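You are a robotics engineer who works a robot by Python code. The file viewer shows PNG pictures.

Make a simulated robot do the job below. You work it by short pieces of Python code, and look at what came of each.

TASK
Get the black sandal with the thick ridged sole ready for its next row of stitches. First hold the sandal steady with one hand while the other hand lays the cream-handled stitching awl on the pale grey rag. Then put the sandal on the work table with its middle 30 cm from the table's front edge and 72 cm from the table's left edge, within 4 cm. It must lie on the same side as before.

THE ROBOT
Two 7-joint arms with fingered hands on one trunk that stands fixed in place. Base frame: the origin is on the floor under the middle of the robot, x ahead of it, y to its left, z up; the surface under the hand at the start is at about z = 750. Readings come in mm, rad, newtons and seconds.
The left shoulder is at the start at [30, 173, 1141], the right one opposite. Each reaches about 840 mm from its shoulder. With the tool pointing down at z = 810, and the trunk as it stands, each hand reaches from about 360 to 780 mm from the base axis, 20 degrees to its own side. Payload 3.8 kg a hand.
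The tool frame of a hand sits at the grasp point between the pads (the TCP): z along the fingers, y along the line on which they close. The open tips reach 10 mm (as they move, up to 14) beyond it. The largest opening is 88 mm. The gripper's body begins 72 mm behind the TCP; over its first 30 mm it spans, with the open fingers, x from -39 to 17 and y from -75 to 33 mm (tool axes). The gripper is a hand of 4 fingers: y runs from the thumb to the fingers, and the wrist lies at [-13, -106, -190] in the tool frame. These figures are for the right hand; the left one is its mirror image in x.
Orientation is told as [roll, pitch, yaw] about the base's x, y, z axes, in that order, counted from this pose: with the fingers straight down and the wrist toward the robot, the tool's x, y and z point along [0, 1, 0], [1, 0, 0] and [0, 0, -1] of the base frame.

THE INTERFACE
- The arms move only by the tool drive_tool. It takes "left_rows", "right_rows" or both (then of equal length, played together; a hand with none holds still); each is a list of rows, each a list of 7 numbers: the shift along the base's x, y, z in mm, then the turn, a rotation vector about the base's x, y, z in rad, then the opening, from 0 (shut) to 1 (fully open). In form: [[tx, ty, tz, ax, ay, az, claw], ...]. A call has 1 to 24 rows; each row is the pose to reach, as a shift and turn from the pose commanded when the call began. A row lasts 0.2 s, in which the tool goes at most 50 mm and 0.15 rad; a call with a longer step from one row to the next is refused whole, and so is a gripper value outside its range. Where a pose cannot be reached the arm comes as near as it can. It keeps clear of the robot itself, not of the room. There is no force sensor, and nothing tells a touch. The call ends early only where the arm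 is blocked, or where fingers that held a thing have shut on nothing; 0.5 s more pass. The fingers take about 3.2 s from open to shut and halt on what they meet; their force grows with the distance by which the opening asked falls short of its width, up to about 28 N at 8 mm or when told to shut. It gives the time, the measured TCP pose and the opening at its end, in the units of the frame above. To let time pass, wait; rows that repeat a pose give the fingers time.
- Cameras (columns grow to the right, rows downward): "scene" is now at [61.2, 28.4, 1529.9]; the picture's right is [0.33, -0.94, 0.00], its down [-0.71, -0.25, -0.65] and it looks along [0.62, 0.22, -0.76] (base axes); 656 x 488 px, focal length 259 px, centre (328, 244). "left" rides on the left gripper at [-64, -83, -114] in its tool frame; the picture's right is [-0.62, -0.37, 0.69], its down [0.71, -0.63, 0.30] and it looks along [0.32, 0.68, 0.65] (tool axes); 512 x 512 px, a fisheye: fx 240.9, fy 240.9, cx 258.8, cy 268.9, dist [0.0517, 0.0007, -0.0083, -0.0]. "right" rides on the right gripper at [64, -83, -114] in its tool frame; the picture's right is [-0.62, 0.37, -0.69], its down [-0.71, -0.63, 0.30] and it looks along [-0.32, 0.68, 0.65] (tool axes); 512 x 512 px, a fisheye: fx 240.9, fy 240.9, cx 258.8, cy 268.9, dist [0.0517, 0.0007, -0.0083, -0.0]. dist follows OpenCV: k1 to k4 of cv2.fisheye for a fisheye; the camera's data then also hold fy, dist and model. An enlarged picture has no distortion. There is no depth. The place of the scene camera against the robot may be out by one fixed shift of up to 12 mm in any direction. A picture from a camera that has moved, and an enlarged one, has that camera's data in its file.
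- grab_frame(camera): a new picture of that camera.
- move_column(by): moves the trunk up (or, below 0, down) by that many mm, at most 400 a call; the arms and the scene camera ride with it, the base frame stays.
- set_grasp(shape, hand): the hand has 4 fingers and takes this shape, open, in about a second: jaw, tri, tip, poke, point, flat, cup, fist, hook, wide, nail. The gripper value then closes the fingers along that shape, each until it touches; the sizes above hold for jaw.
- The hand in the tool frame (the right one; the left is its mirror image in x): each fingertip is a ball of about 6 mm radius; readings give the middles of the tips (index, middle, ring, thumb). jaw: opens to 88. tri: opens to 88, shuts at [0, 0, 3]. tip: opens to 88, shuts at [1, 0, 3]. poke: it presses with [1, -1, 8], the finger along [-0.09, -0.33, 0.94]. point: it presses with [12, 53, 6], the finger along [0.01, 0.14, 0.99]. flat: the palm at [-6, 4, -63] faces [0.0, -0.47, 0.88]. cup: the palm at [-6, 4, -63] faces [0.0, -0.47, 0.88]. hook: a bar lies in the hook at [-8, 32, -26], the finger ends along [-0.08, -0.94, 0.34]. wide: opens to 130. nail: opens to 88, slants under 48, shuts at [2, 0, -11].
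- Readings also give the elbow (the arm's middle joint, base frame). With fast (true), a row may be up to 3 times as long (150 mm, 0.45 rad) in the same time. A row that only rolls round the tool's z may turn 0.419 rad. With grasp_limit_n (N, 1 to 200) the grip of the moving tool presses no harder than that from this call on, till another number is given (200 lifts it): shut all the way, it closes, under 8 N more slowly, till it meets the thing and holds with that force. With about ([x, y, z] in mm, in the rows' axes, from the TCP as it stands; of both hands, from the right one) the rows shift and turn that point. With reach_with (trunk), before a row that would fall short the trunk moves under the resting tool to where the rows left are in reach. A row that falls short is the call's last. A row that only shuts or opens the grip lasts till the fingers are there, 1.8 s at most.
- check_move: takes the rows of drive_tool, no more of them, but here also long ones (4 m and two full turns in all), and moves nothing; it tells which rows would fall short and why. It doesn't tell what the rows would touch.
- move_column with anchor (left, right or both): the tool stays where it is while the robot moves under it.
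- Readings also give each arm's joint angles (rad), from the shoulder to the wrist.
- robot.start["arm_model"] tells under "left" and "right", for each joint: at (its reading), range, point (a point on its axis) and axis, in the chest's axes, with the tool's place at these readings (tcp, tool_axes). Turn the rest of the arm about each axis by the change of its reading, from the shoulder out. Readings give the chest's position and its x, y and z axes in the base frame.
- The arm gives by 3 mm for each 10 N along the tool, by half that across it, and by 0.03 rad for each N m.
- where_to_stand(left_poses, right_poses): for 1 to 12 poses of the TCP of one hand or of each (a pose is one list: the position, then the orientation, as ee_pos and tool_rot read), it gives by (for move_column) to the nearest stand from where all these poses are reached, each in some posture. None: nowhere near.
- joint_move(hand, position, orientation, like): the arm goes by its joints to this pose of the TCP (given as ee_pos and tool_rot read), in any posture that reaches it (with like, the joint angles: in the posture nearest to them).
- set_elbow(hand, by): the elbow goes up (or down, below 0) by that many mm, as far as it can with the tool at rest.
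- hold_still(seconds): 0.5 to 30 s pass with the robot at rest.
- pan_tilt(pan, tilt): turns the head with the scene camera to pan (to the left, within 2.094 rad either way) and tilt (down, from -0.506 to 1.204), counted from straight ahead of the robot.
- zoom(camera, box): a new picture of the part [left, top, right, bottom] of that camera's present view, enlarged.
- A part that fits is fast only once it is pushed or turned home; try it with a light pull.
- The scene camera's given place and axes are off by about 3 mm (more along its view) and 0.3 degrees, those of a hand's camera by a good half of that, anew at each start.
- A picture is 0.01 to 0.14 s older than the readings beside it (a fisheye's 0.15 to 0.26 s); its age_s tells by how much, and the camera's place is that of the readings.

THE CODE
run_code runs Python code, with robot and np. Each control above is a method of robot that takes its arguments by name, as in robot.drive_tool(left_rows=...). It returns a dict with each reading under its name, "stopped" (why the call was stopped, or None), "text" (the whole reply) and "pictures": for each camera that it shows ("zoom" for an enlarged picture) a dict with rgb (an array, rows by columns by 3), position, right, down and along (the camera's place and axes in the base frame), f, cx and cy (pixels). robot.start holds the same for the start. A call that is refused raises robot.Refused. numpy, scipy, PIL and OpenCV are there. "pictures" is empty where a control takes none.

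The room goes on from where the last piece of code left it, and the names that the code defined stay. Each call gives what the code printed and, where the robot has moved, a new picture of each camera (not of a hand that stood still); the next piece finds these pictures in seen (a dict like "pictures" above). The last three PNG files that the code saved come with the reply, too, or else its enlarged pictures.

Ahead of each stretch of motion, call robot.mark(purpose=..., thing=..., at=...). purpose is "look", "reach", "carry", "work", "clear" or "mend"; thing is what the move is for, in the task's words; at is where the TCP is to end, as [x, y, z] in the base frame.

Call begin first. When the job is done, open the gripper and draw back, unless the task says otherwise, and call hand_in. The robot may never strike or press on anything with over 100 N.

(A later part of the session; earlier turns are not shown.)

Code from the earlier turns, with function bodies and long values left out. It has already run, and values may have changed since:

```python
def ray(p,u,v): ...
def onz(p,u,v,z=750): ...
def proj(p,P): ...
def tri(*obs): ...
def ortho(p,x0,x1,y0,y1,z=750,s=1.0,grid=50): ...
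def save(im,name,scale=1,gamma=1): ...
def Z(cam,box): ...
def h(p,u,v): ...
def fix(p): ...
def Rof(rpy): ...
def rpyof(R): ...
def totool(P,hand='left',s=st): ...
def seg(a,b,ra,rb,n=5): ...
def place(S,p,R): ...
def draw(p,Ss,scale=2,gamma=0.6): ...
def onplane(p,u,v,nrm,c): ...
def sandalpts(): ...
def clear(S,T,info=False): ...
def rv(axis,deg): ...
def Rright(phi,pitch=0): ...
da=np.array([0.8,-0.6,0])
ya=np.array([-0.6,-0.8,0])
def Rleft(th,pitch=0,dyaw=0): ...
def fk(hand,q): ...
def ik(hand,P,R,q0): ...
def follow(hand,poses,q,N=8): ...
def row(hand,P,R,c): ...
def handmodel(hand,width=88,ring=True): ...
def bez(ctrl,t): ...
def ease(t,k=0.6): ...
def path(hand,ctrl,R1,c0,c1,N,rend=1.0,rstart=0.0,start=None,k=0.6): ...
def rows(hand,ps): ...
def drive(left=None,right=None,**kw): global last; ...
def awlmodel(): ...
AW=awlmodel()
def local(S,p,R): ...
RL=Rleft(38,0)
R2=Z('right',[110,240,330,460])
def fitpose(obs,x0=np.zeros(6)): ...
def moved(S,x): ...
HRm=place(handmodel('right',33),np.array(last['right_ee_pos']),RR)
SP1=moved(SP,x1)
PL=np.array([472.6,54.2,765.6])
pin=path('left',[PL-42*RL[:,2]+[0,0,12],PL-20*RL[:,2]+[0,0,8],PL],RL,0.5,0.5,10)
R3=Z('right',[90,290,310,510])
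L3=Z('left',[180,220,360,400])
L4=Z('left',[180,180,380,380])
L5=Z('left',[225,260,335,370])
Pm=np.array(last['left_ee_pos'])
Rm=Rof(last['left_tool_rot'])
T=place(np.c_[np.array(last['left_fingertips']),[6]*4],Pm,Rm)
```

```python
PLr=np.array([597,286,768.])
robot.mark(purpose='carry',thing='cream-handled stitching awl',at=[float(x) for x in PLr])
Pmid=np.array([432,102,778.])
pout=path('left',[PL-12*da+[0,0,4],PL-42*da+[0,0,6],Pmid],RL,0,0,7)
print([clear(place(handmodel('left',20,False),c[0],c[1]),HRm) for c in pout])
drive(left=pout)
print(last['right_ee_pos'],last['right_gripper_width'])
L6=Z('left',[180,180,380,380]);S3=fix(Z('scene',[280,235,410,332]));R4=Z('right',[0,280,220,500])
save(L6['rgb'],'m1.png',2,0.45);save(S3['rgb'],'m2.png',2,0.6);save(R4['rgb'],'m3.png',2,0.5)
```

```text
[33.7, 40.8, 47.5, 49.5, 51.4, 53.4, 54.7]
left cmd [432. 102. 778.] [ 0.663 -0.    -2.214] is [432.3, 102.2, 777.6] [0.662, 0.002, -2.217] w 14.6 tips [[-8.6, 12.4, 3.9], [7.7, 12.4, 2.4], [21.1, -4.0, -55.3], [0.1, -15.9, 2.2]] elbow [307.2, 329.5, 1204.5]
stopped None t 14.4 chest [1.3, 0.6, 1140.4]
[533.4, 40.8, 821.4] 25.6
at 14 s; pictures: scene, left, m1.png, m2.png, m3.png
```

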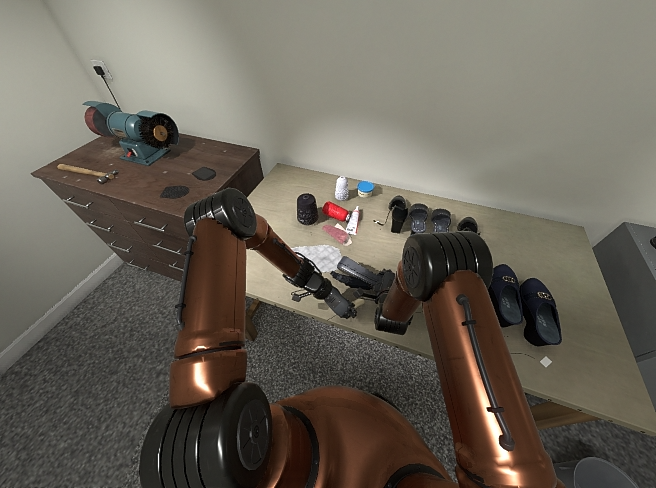

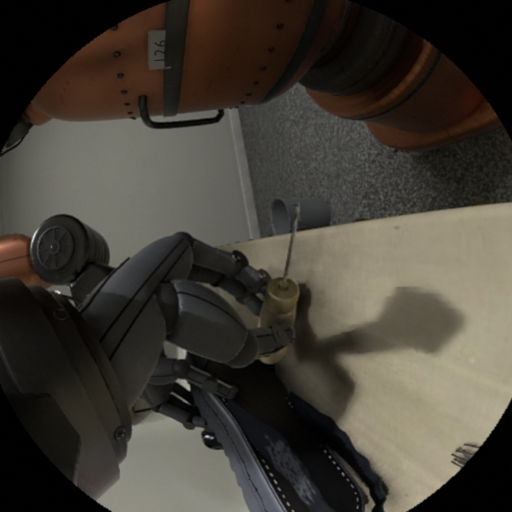

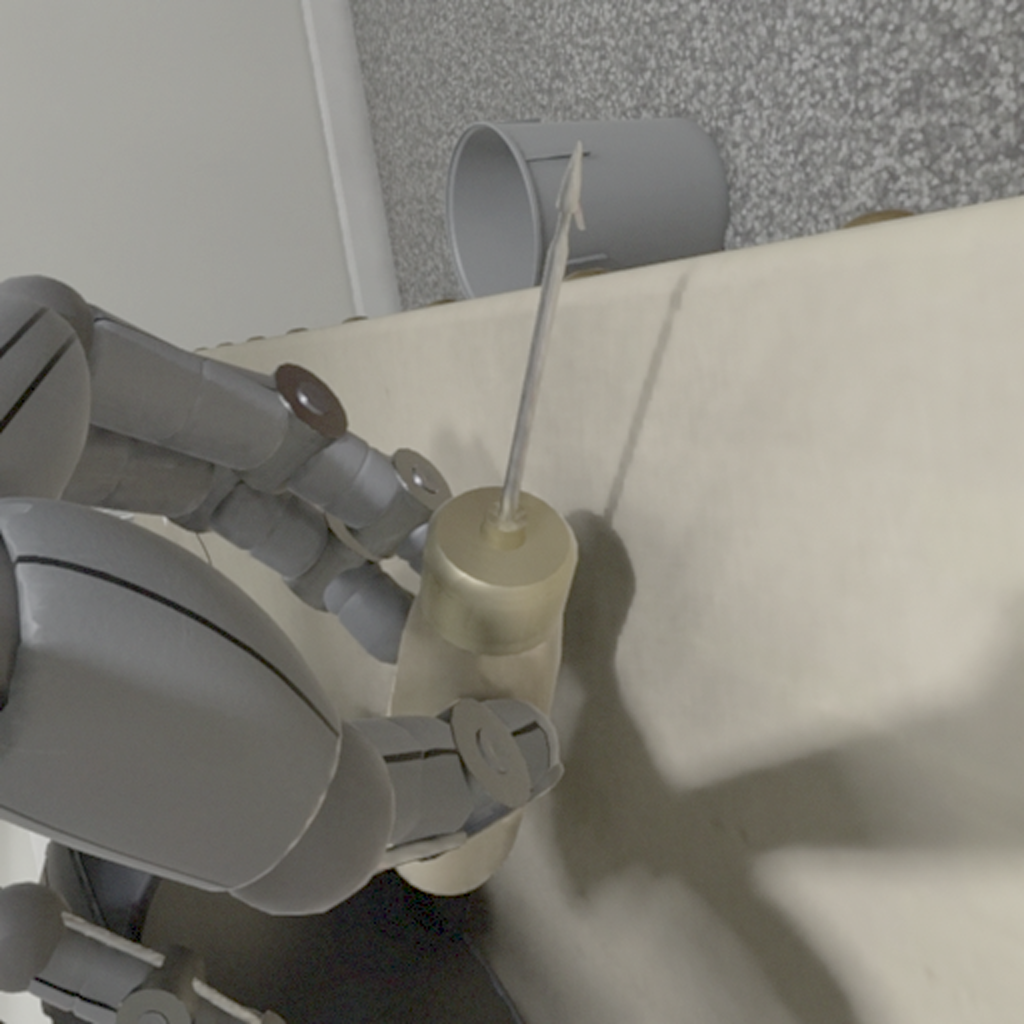

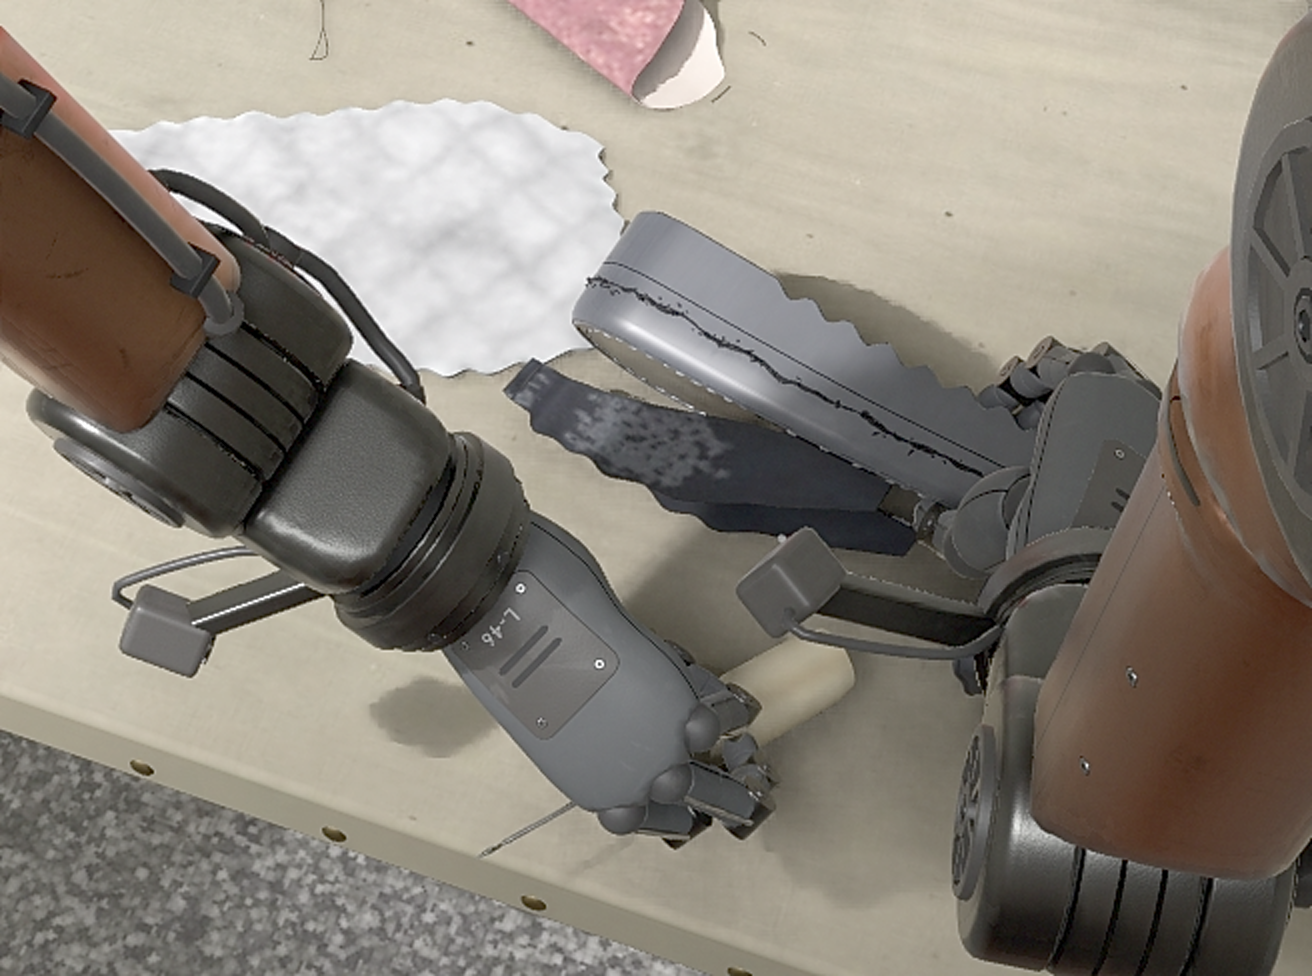

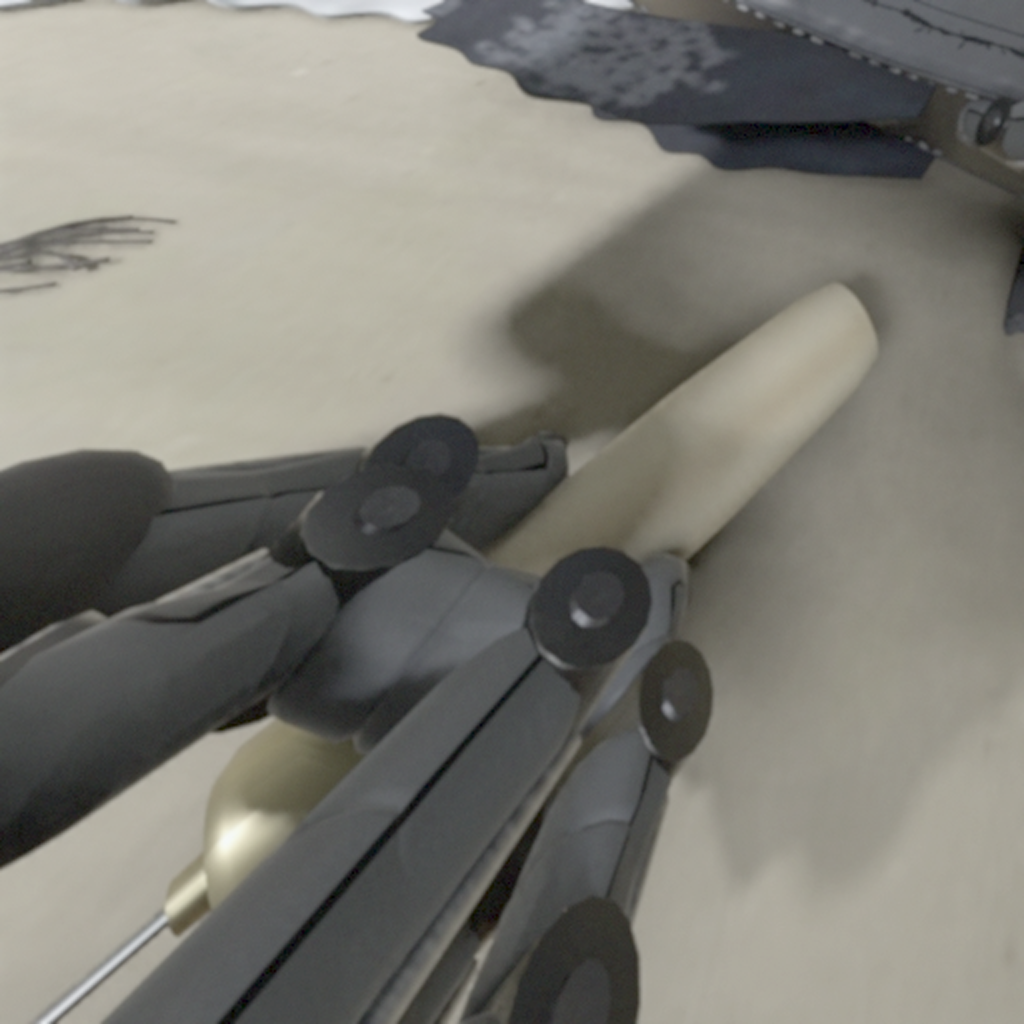

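```python
tip,r1=tri(h(L6,579,142),h(S3,479,857));root,r2=tri(h(L6,508,515),h(R4,166,918));butt,r3=tri(h(R4,850,325),h(S3,836,662),h(L6,455,848))
print(tip,r1,root,r2,butt,r3)
d=(butt-tip);print(np.linalg.norm(d),np.degrees(np.arcsin(d[2]/np.linalg.norm(d))),np.degrees(np.arctan2(d[1],d[0])))
Pm=np.array(last['left_ee_pos']);Rm=Rof(last['left_tool_rot'])
def awlm(tip,butt):
    d=(butt-tip)/np.linalg.norm(butt-tip)
    return np.array([list(tip+d*t)+[r] for t,r in [(0,1),(12,1),(24,1),(36,1),(50,3),(60,8.7),(68,9.3),(78,11),(88,12),(98,12.3),(108,12.3),(118,12.3),(128,12)]])
AWl=local(awlm(tip,butt),Pm,Rm)
RL2=Rleft(42,0,15)
pout=path('left',[[425,170,800],[450,290,835],PLr+[-10,0,60],PLr+[0,0,18]],RL2,0,0,14,rstart=0.1)
print(np.array([c[0] for c in pout]).round(0))
print([clear(place(handmodel('left',20,False),c[0],c[1]),HRm) for c in pout])
print([clear(place(handmodel('left',20,False),c[0],c[1]),SP1) for c in pout])
print([clear(place(AWl,c[0],c[1]),SP1) for c in pout])
print(place(AWl,PLr,RL2).round(1),place(handmodel('left',20,False),PLr,RL2)[-1])
print(robot.check_move(left_rows=rows('left',pout+[(PLr,RL2,0)]))['text'])
L7=Z('left',[180,180,380,380]);print(np.abs(L7['rgb'].astype(int)-L6['rgb']).mean())
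```

```text
[374.2 154.9 777.4] [0.5, 0.5] [412.2 121.2 774.8] [0.1, 0.1] [479.1  67.8 771.4] [1.5, 1.5, 0.9]
136.47864301787297 -2.5197020109475403 -39.70334377931707
[[431. 113. 781.]
 [431. 128. 786.]
 [433. 146. 792.]
 [437. 168. 798.]
 [445. 191. 805.]
 [457. 214. 811.]
 [474. 235. 816.]
 [494. 253. 819.]
 [517. 267. 819.]
 [540. 277. 817.]
 [561. 283. 812.]
 [579. 285. 805.]
 [592. 286. 796.]
 [597. 286. 786.]]
[57.3, 60.9, 68.6, 80.9, 97.2, 116.3, 136.9, 157.4, 176.8, 194.3, 202.2, 206.5, 209.1, 210.1]
[67.0, 65.5, 64.2, 64.2, 63.9, 60.9, 55.9, 55.0, 58.8, 63.0, 68.1, 70.6, 69.0, 66.7]
[36.8, 38.5, 31.4, 22.4, 15.7, 11.1, 15.8, 32.1, 46.4, 59.7, 70.3, 78.6, 84.6, 88.2]
[[527.3 321.6 762.2   1. ]
 [538.3 316.6 762.6   1. ]
 [549.2 311.6 762.9   1. ]
 [560.1 306.6 763.2   1. ]
 [572.8 300.8 763.6   3. ]
 [581.9 296.7 763.9   8.7]
 [589.2 293.4 764.1   9.3]
 [598.3 289.2 764.4  11. ]
 [607.4 285.  764.6  12. ]
 [616.4 280.9 764.9  12.3]
 [625.5 276.7 765.2  12.3]
 [634.6 272.6 765.4  12.3]
 [643.7 268.4 765.7  12. ]] [509.18  418.229 813.089  15.   ]
every row is in reach
left fingertips at the last pose, as now bent (base frame): [[590.0, 275.0, 760.0], [600.0, 271.0, 772.0], [579.0, 297.0, 824.0], [605.0, 299.0, 767.0]]
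4.0243479410807295
at 14 s; pictures: scene, 054_zoom.png
```

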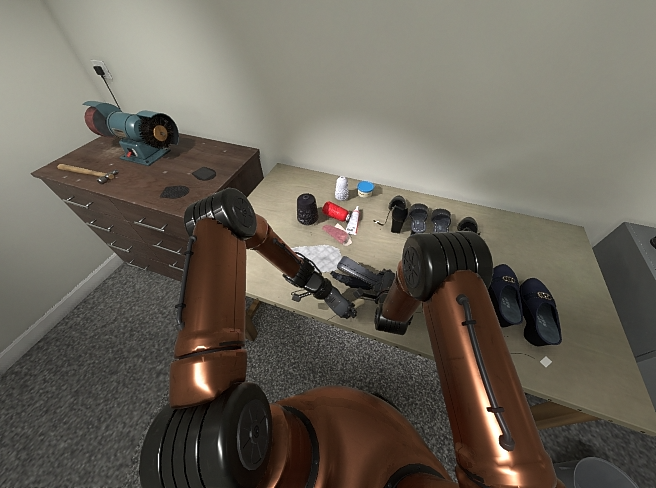

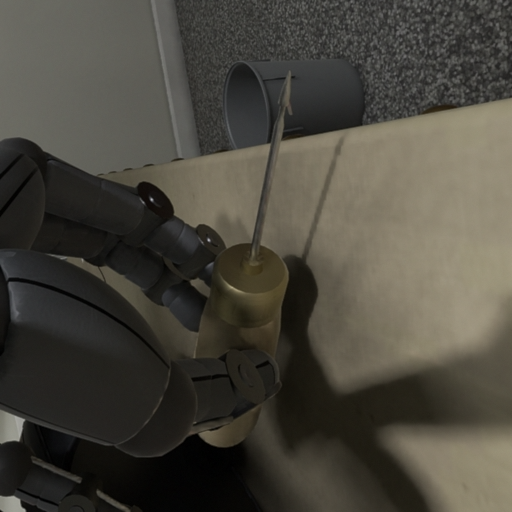

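```python
PLr=np.array([600,282,768.]);RL2=Rleft(43,0,14)
pout=path('left',[[418,180,802],[435,305,840],PLr+[-10,0,55],PLr+[0,0,16]],RL2,0,0,15,rstart=0.15)
c=min(clear(place(AWl,c[0],c[1]),SP1) for c in pout);print(c);assert c>15
robot.mark(purpose='carry',thing='cream-handled stitching awl',at=[float(x) for x in PLr])
drive(left=pout)
print(last['right_ee_pos'],last['right_gripper_width'])
L8=Z('left',[180,180,380,380]);S4=fix(Z('scene',[275,225,365,292]));R5=Z('right',[0,180,110,290])
save(L8['rgb'],'m1.png',2,0.8);save(S4['rgb'],'m2.png',2,0.8);save(R5['rgb'],'m3.png',2,0.8)
```

```text
20.9
left cmd [600. 282. 784.] [ 0.75 -0.   -1.97] is [602.0, 281.1, 782.7] [0.749, -0.004, -1.969] w 14.6 tips [[-8.6, 12.4, 3.9], [7.7, 12.4, 2.4], [20.7, -2.4, -54.9], [-1.2, -16.0, 2.2]] elbow [309.1, 338.3, 1108.2]
stopped None t 17.9 chest [1.3, 0.6, 1140.1]
[533.6, 40.9, 821.4] 25.6
at 18 s; pictures: scene, left, m1.png, m2.png, m3.png
```

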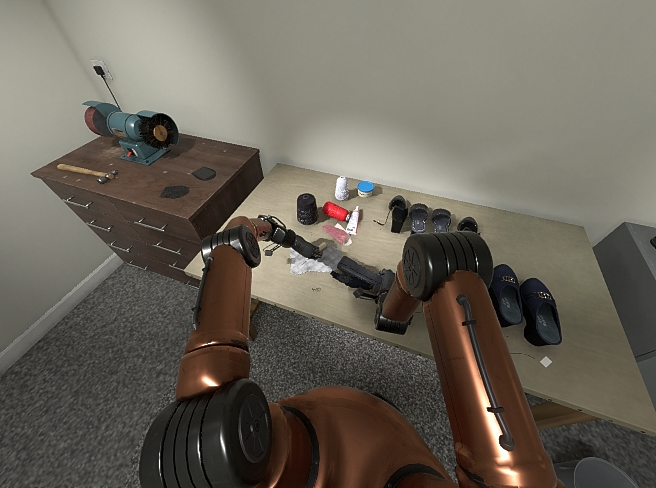

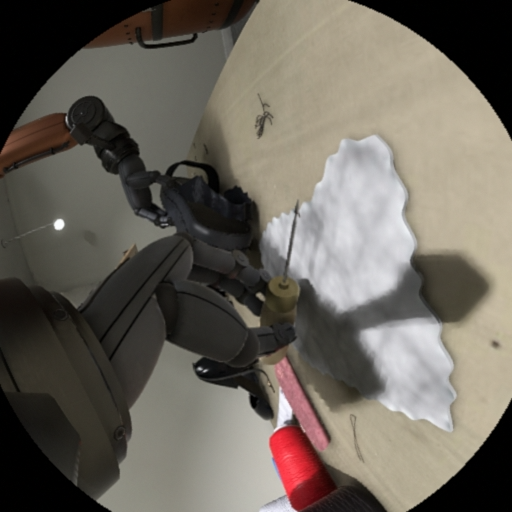

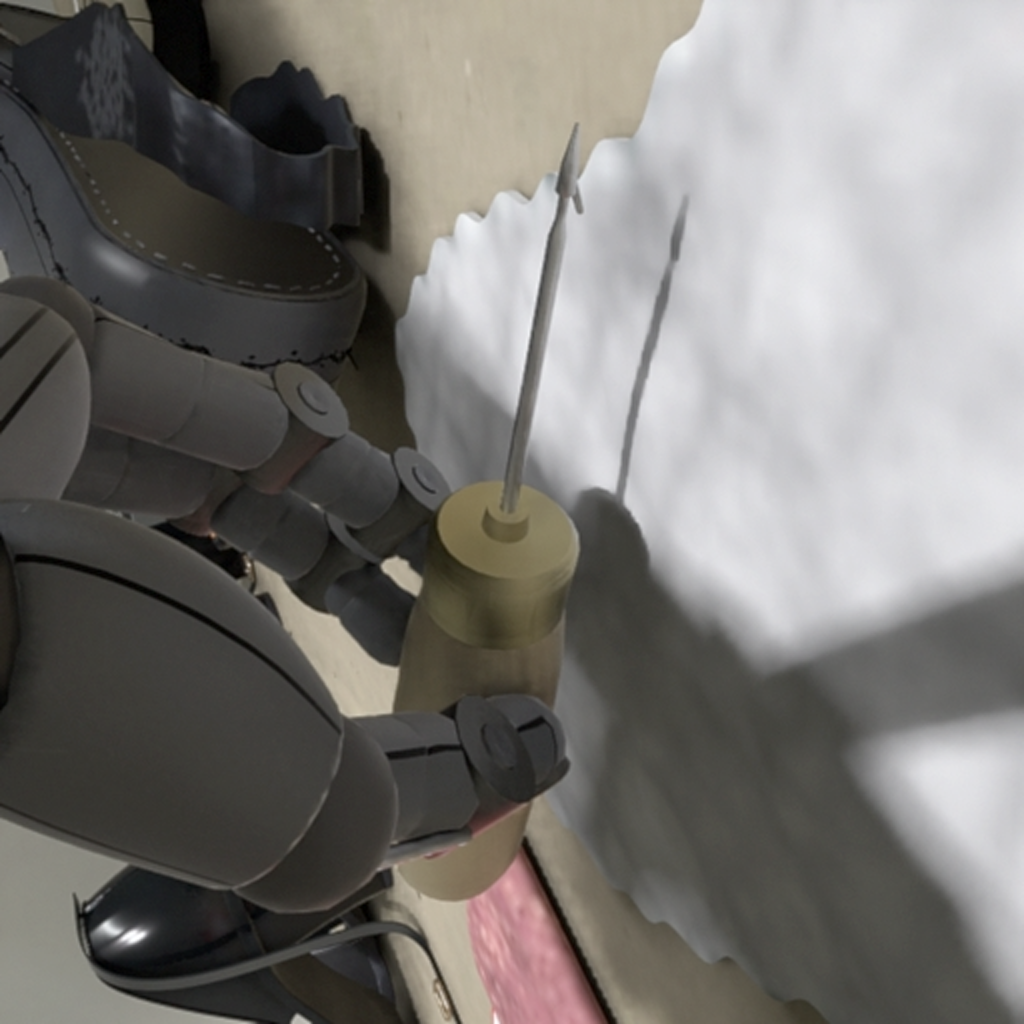

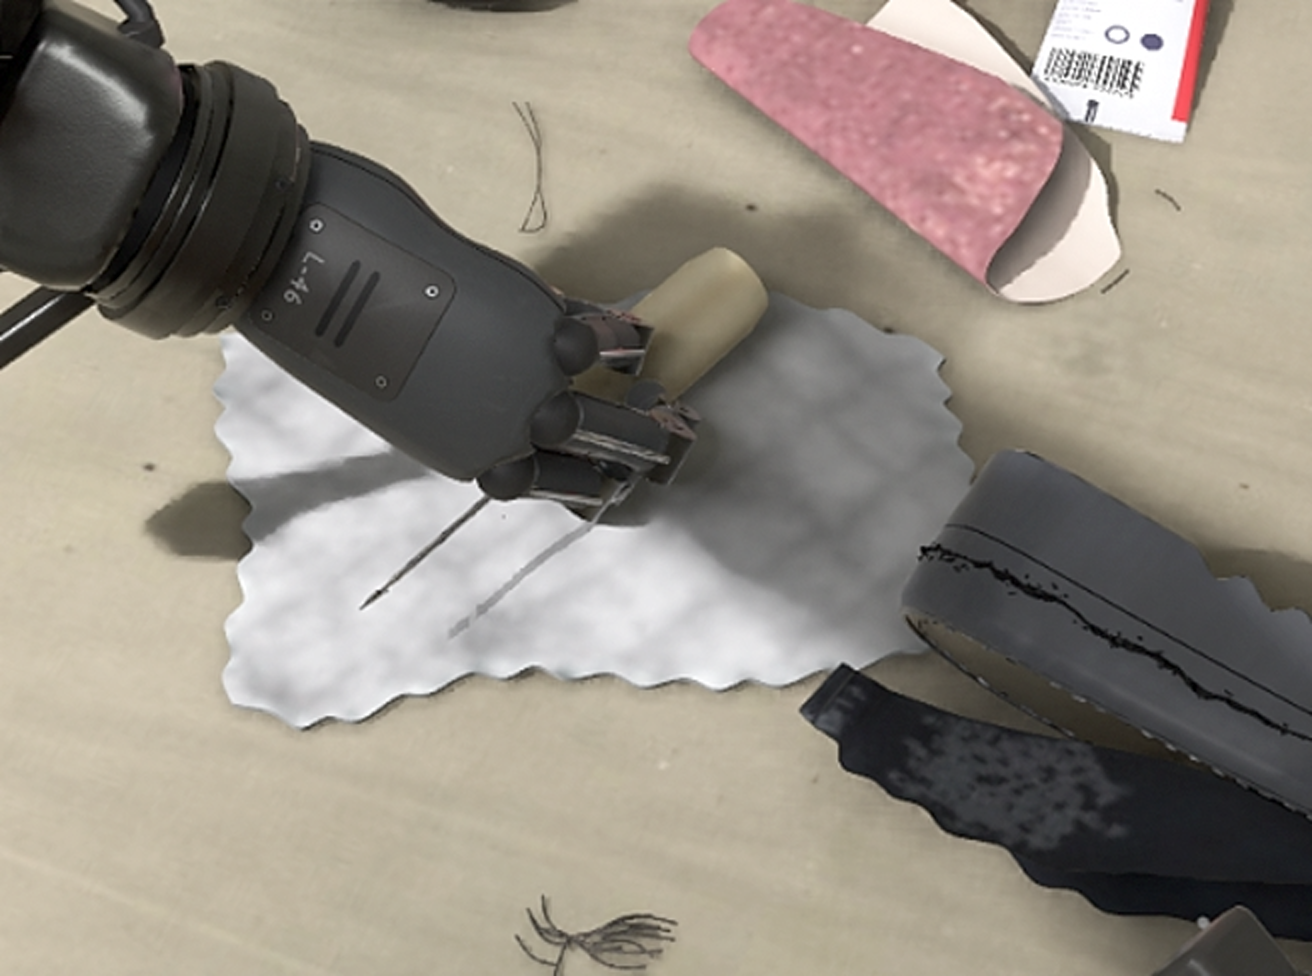

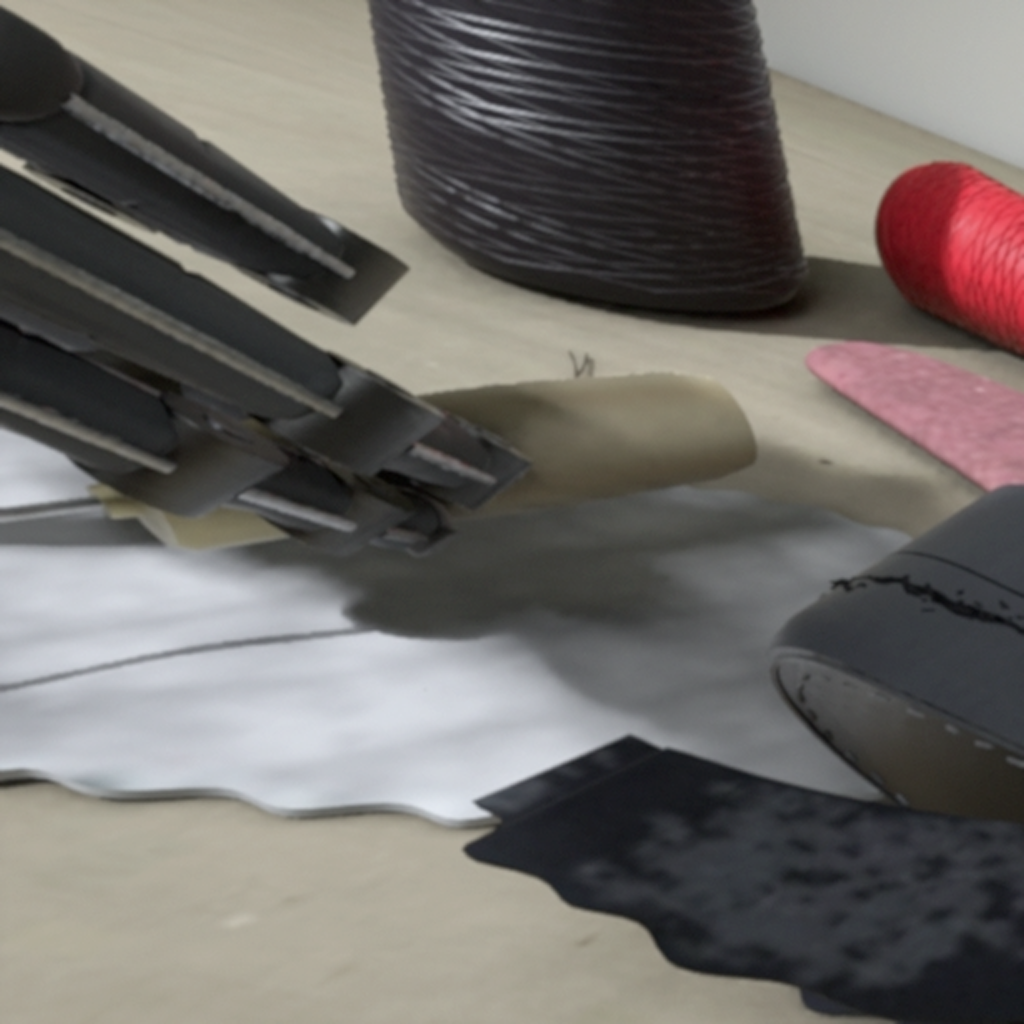

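```python
print('shadow tip',tri(h(L8,687,197),h(S4,448,638)))
print('shadow root',tri(h(L8,621,503),h(R5,372,630)))
print('tip',tri(h(L8,577,123),h(S4,360,609)))
print('root',tri(h(L8,509,510),h(R5,95,502)))
print('butt',tri(h(L8,455,850),h(R5,725,420),h(S4,738,275)))
print(place(AWl,np.array(last['left_ee_pos']),Rof(last['left_tool_rot'])).round(1))
```

```text
shadow tip (array([543.4, 299. , 753.4]), [1.4, 1.4])
shadow root (array([590. , 276.9, 752.7]), [0.2, 0.2])
tip (array([530.6, 315.4, 775.2]), [1.3, 1.3])
root (array([576.4, 294.8, 777.9]), [0.3, 0.3])
butt (array([656.3, 261.3, 783.6]), [1.5, 0.3, 1.3])
[[533.  317.8 775.7   1. ]
 [543.8 312.6 776.2   1. ]
 [554.7 307.5 776.7   1. ]
 [565.5 302.3 777.2   1. ]
 [578.1 296.3 777.8   3. ]
 [587.1 292.  778.3   8.7]
 [594.3 288.5 778.6   9.3]
 [603.4 284.2 779.   11. ]
 [612.4 279.9 779.5  12. ]
 [621.4 275.6 779.9  12.3]
 [630.4 271.3 780.3  12.3]
 [639.4 267.  780.8  12.3]
 [648.5 262.7 781.2  12. ]]
at 18 s; pictures: none, as the robot has not moved
```

```python
PLr=np.array([600,282.5,768.8])
robot.mark(purpose='carry',thing='cream-handled stitching awl',at=[float(x) for x in PLr])
drive(left=path('left',[PLr],RL2,0,0,4))
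L9=Z('left',[180,180,380,380]);save(L9['rgb'],'m1.png',2,0.7)
if last['left_ee_pos'][2]<770.5 and not last['stopped']:
    robot.mark(purpose='clear',thing='cream-handled stitching awl',at=[float(x) for x in PLr])
    drive(left=[(PLr,RL2,0.5)])
print(last['right_ee_pos'],last['right_gripper_width'])
L10=Z('left',[180,180,380,380]);S5=fix(Z('scene',[275,225,365,292]))
save(L10['rgb'],'m2.png',2,0.7);save(S5['rgb'],'m3.png',2,0.8)
```

```text
left cmd [600.  282.5 768.8] [ 0.75  0.   -1.97] is [601.0, 282.1, 772.1] [0.755, -0.003, -1.969] w 8.7 tips [[-5.9, 4.0, 1.7], [7.7, 5.2, 0.9], [20.8, -4.3, -55.0], [2.8, -2.9, -0.8]] elbow [307.7, 338.5, 1094.0]
stopped None t 19.2 chest [-1.7, 0.5, 1140.7]
[533.1, 42.4, 820.6] 25.6
at 20 s; pictures: scene, left, m1.png, m2.png, m3.png
```

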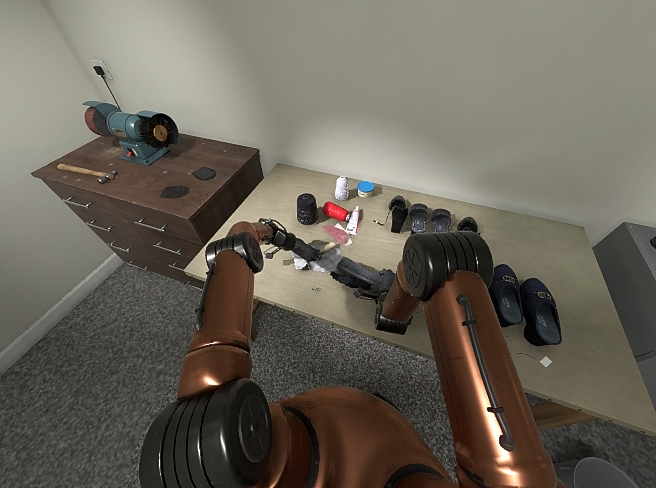

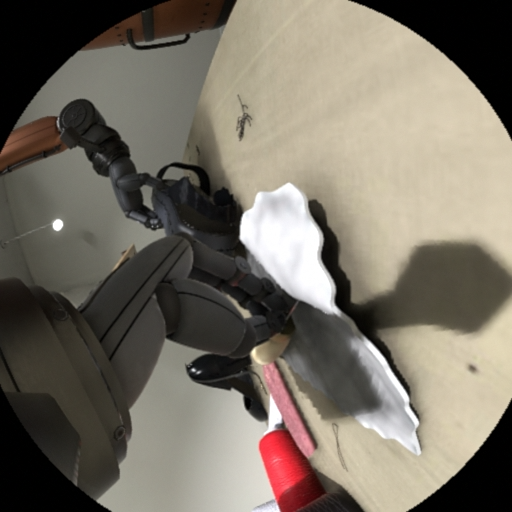

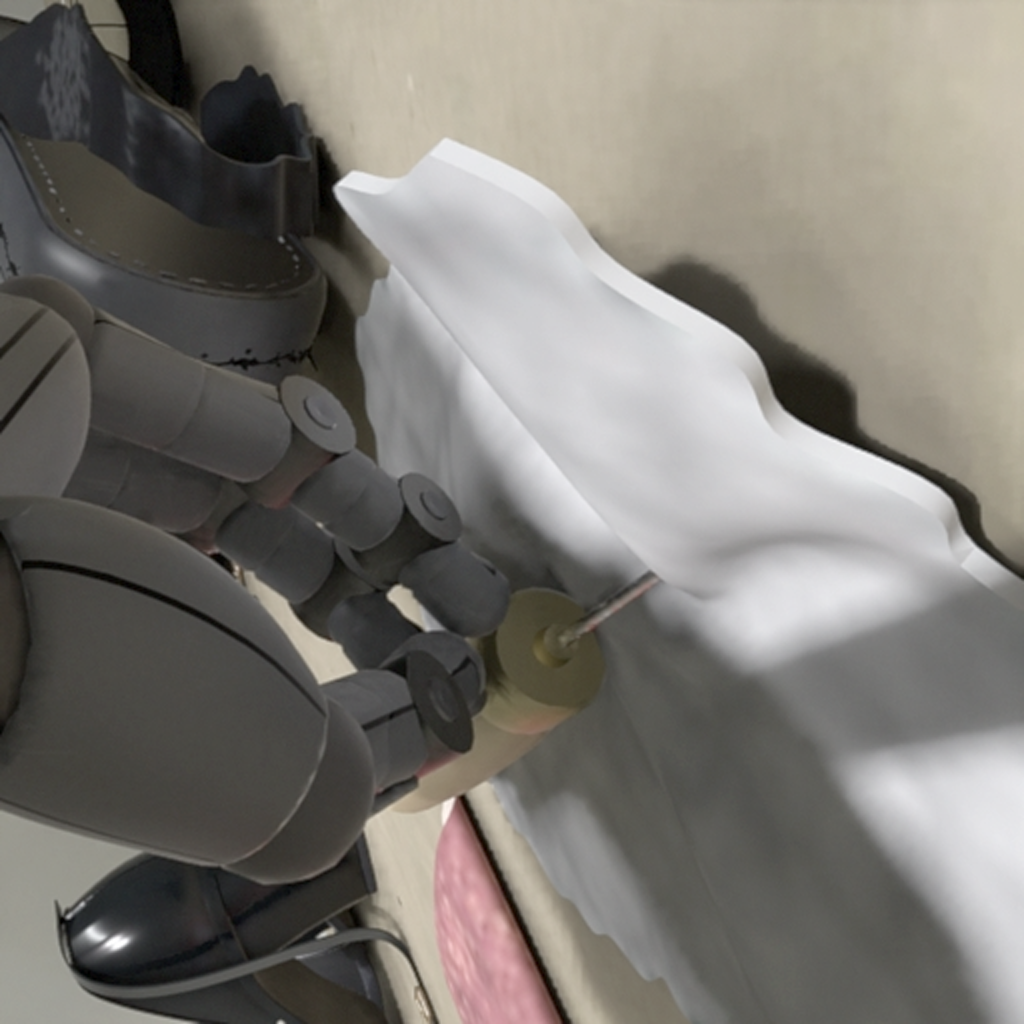

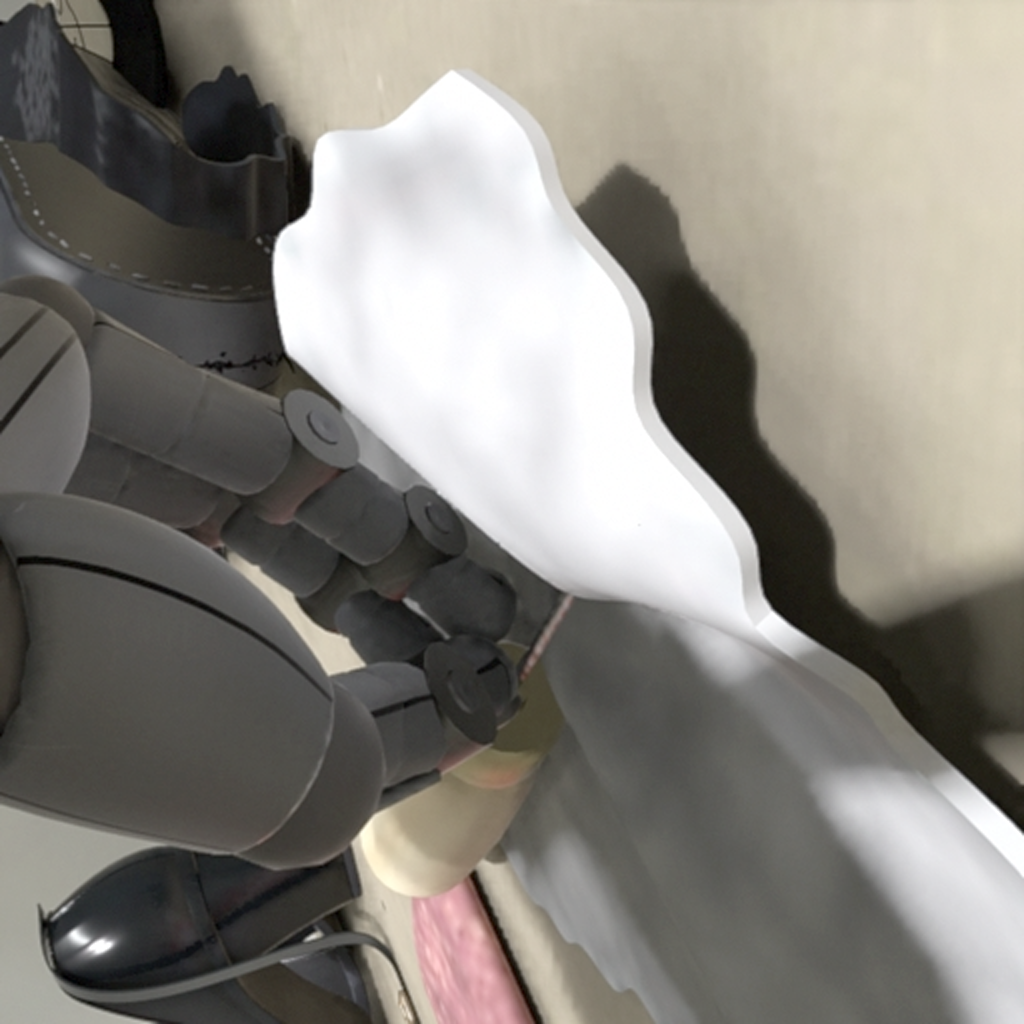

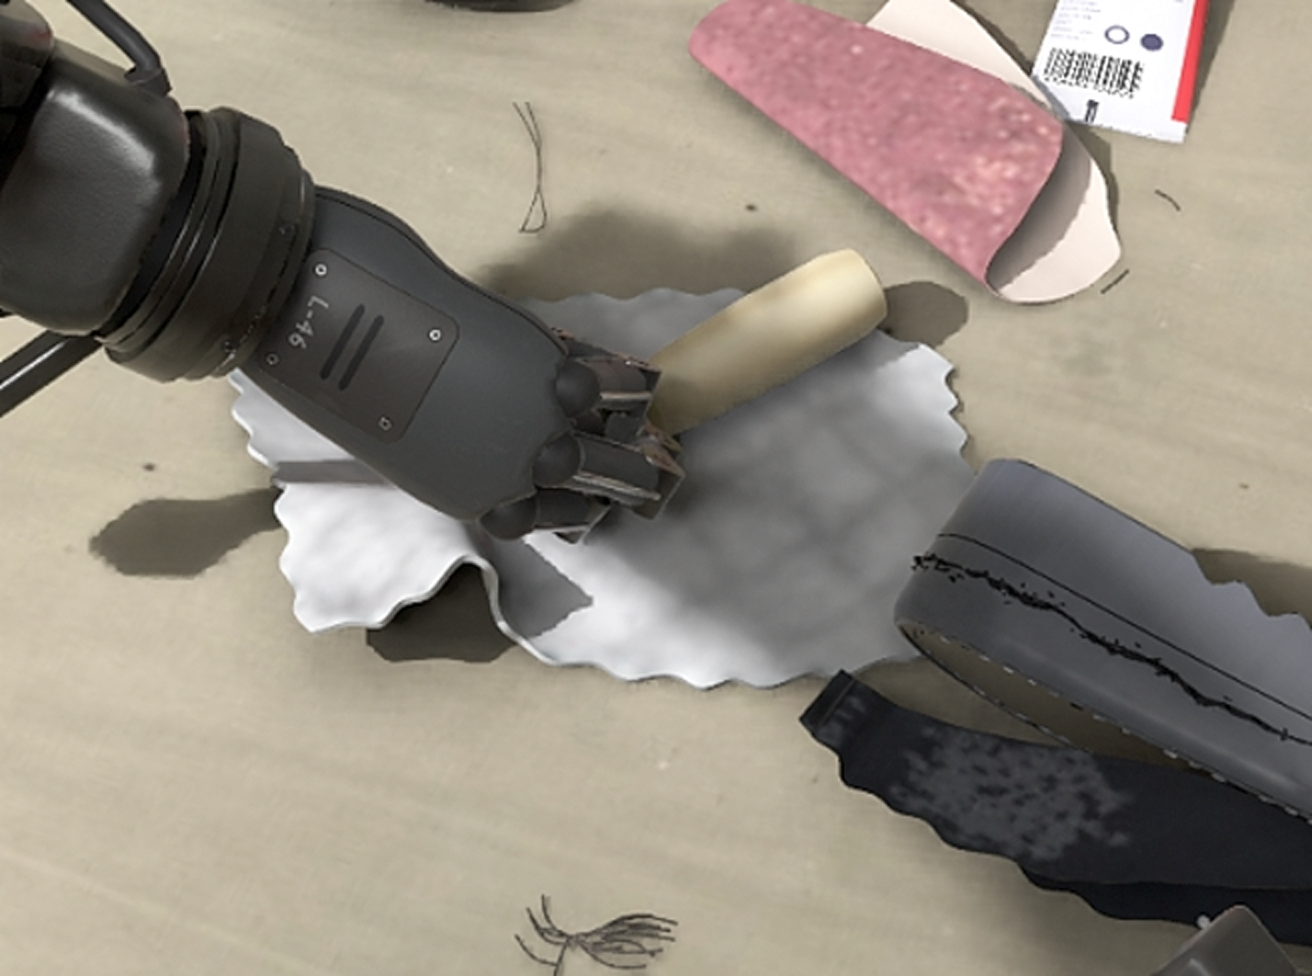

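```python
L11=Z('left',[220,250,340,370]);S6=fix(Z('scene',[280,232,352,286]));R6=Z('right',[0,190,100,290])
save(L11['rgb'],'m1.png',2,0.5);save(S6['rgb'],'m2.png',2,0.7);save(R6['rgb'],'m3.png',2,0.6)
print(last['text'])
```

```text
time: 19.2
left_ee_pos: [601.0, 282.1, 772.1]
left_tool_rot: [0.755, -0.003, -1.969]
left_gripper_width: 8.7
left_shape: tri
left_fingertips: [[-5.9, 4.0, 1.7], [7.7, 5.2, 0.9], [20.8, -4.3, -55.0], [2.8, -2.9, -0.8]]
left_joint angles: [0.541, 1.415, -0.054, 0.745, -2.388, -1.162, -0.07]
left_elbow: [307.7, 338.5, 1094.0]
right_ee_pos: [533.1, 42.4, 820.6]
right_tool_rot: [0.543, -0.295, -0.313]
right_gripper_width: 25.6
right_shape: jaw
right_fingertips: [[4.2, 19.4, 2.4], [-9.9, 22.1, 3.3], [-23.8, 23.1, 0.1], [-1.9, -21.2, 2.1]]
right_joint angles: [-0.525, 1.332, -0.305, 1.904, 0.276, -1.009, 0.555]
right_elbow: [314.3, -49.4, 1234.6]
left joints allow a turn about the tool's z of: [3.142, -6.283]
trunk travel left (down, up): [-148.0, 442.0]
chest position: [-1.7, 0.5, 1140.7]
chest axes: [[1.0, 0.0002, 0.0005], [-0.0002, 1.0, 0.0], [-0.0005, 0.0, 1.0]]
head pan, tilt: [0.339, 0.859]
at 20 s; pictures: m1.png, m2.png, m3.png
```

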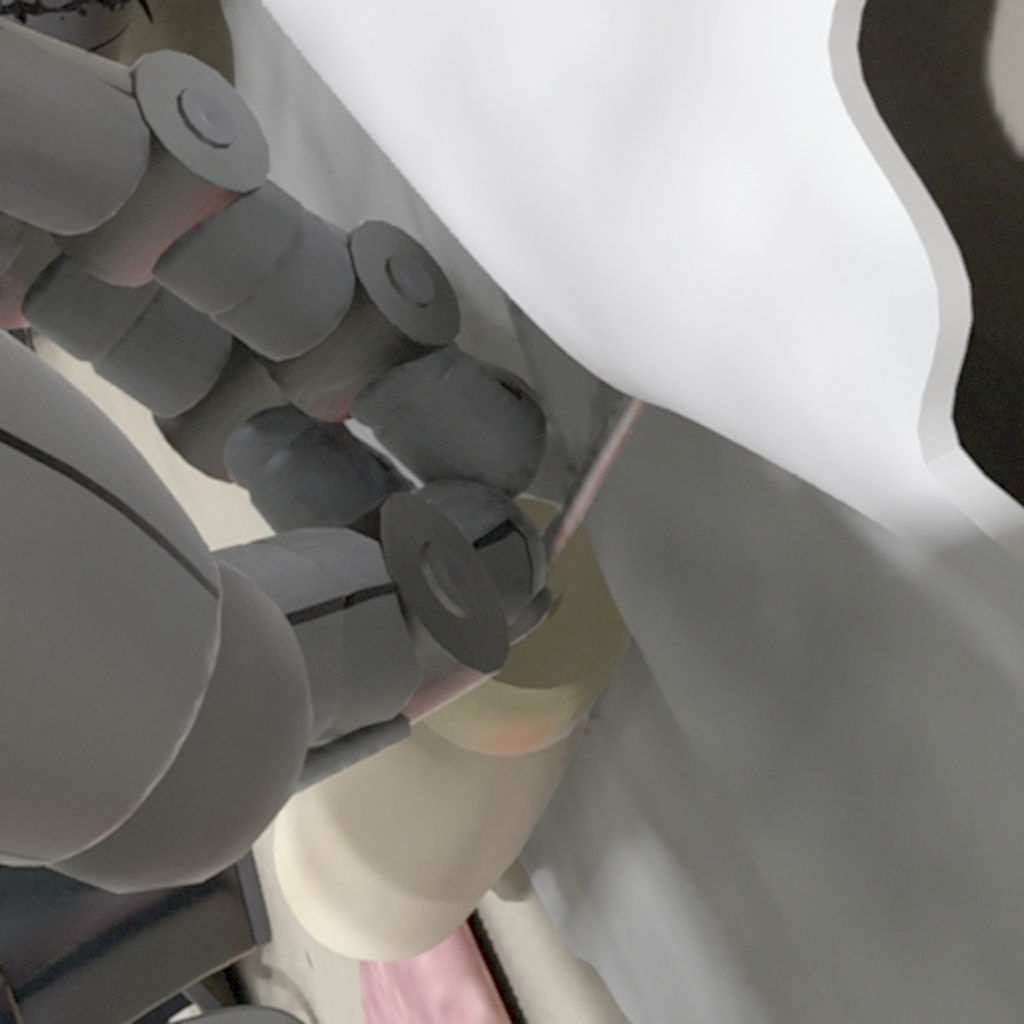

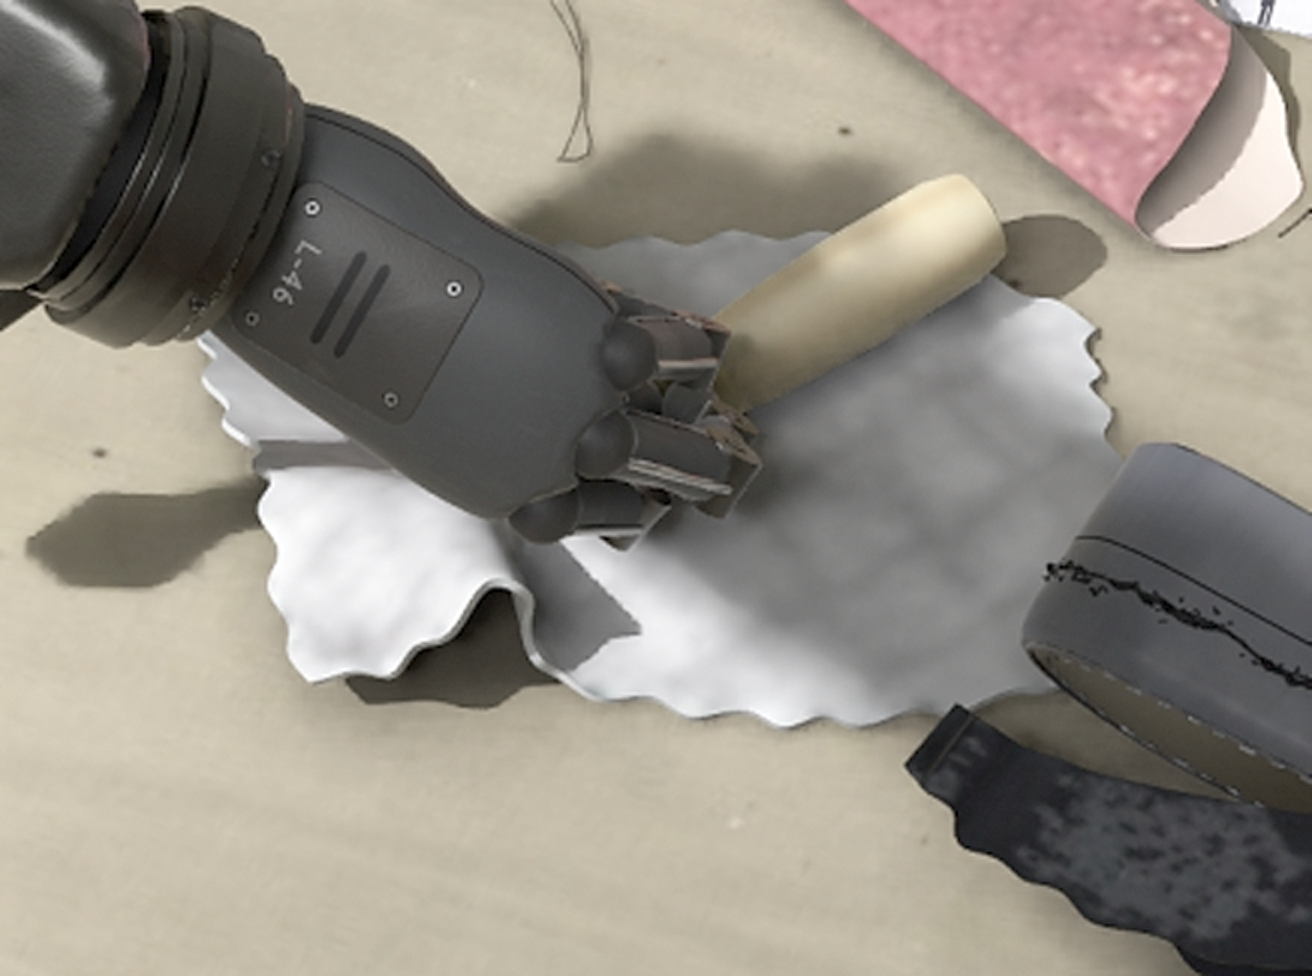

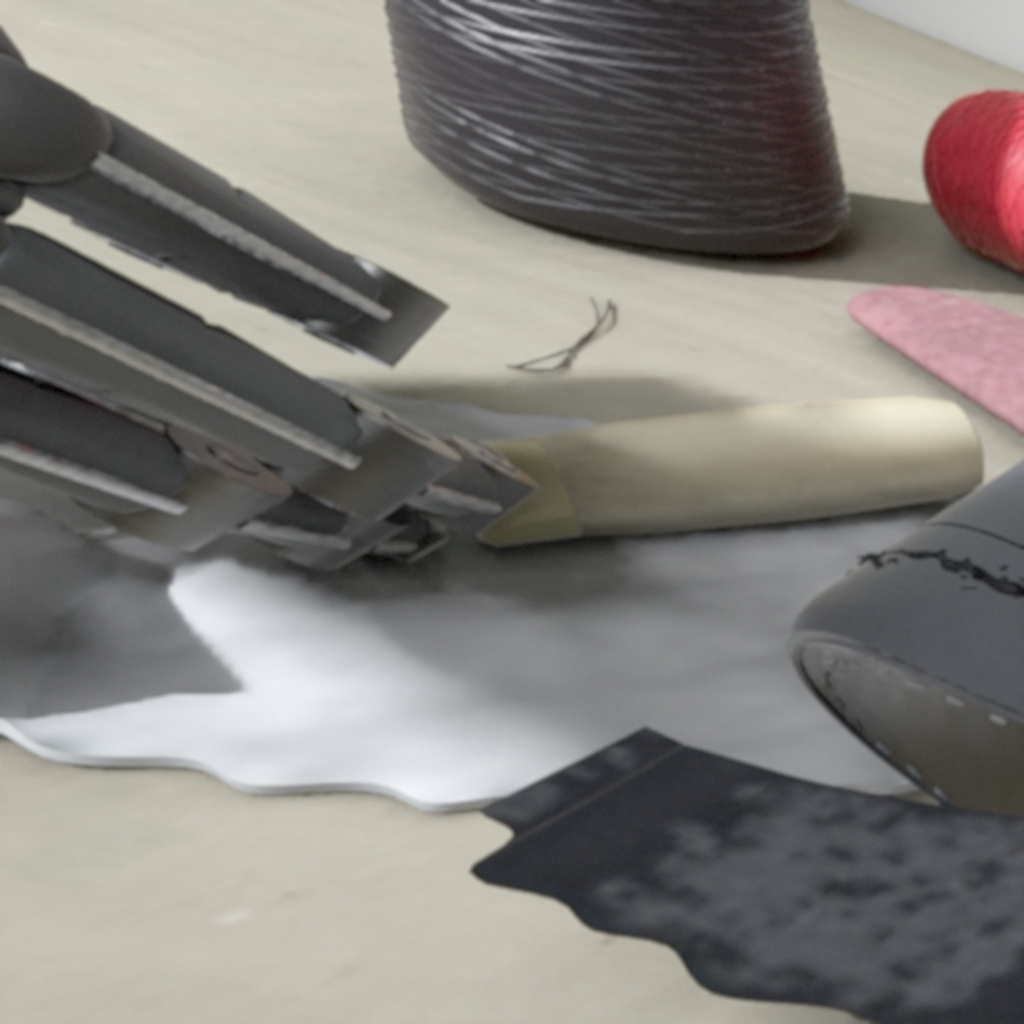

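```python
up=PLr+np.array([-8,4,38.])
robot.mark(purpose='clear',thing='cream-handled stitching awl',at=[float(x) for x in up])
ps=[(PLr+np.array(d,float),RL2,c) for d,c in [([0,0,3],0.05),([0,0,6],0.1),([0,0,9],0.17),([0,0,13],0.24),([-1,0.5,18],0.3),([-3,1.5,25],0.37),([-6,3,33],0.44),([-8,4,38],0.5)]]
drive(left=ps)
print(last['right_ee_pos'],last['right_gripper_width'])
```

```text
left cmd [592.  286.5 806.8] [ 0.75  0.   -1.97] is [593.0, 285.1, 806.4] [0.751, -0.004, -1.967] w 41.8 tips [[-7.7, 28.1, 4.1], [6.8, 28.2, 2.3], [21.8, -6.1, -46.4], [-0.2, -28.1, 2.6]] elbow [302.6, 349.9, 1142.7]
stopped None t 22.2 chest [-0.1, 0.1, 1140.3]
[533.5, 42.2, 820.5] 25.6
at 22 s; pictures: scene, left
```

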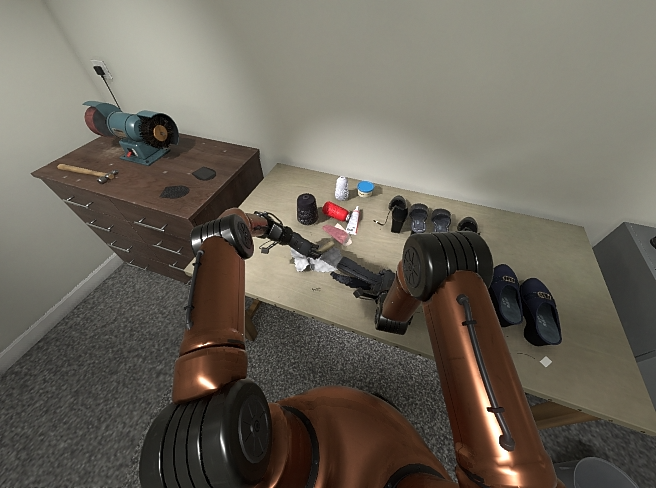

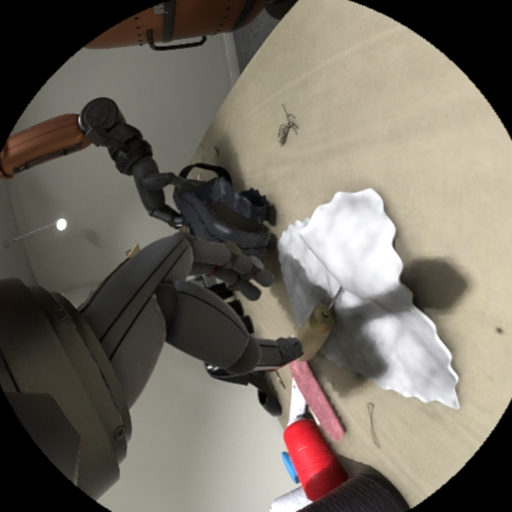

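```python
L12=Z('left',[230,170,490,430]);S7=fix(Z('scene',[280,232,352,286]));R7=Z('right',[0,190,100,290])
save(L12['rgb'],'m1.png',2,0.7);save(S7['rgb'],'m2.png',2,0.7);save(R7['rgb'],'m3.png',2,0.6)
```

```text
at 22 s; pictures: m1.png, m2.png, m3.png
```

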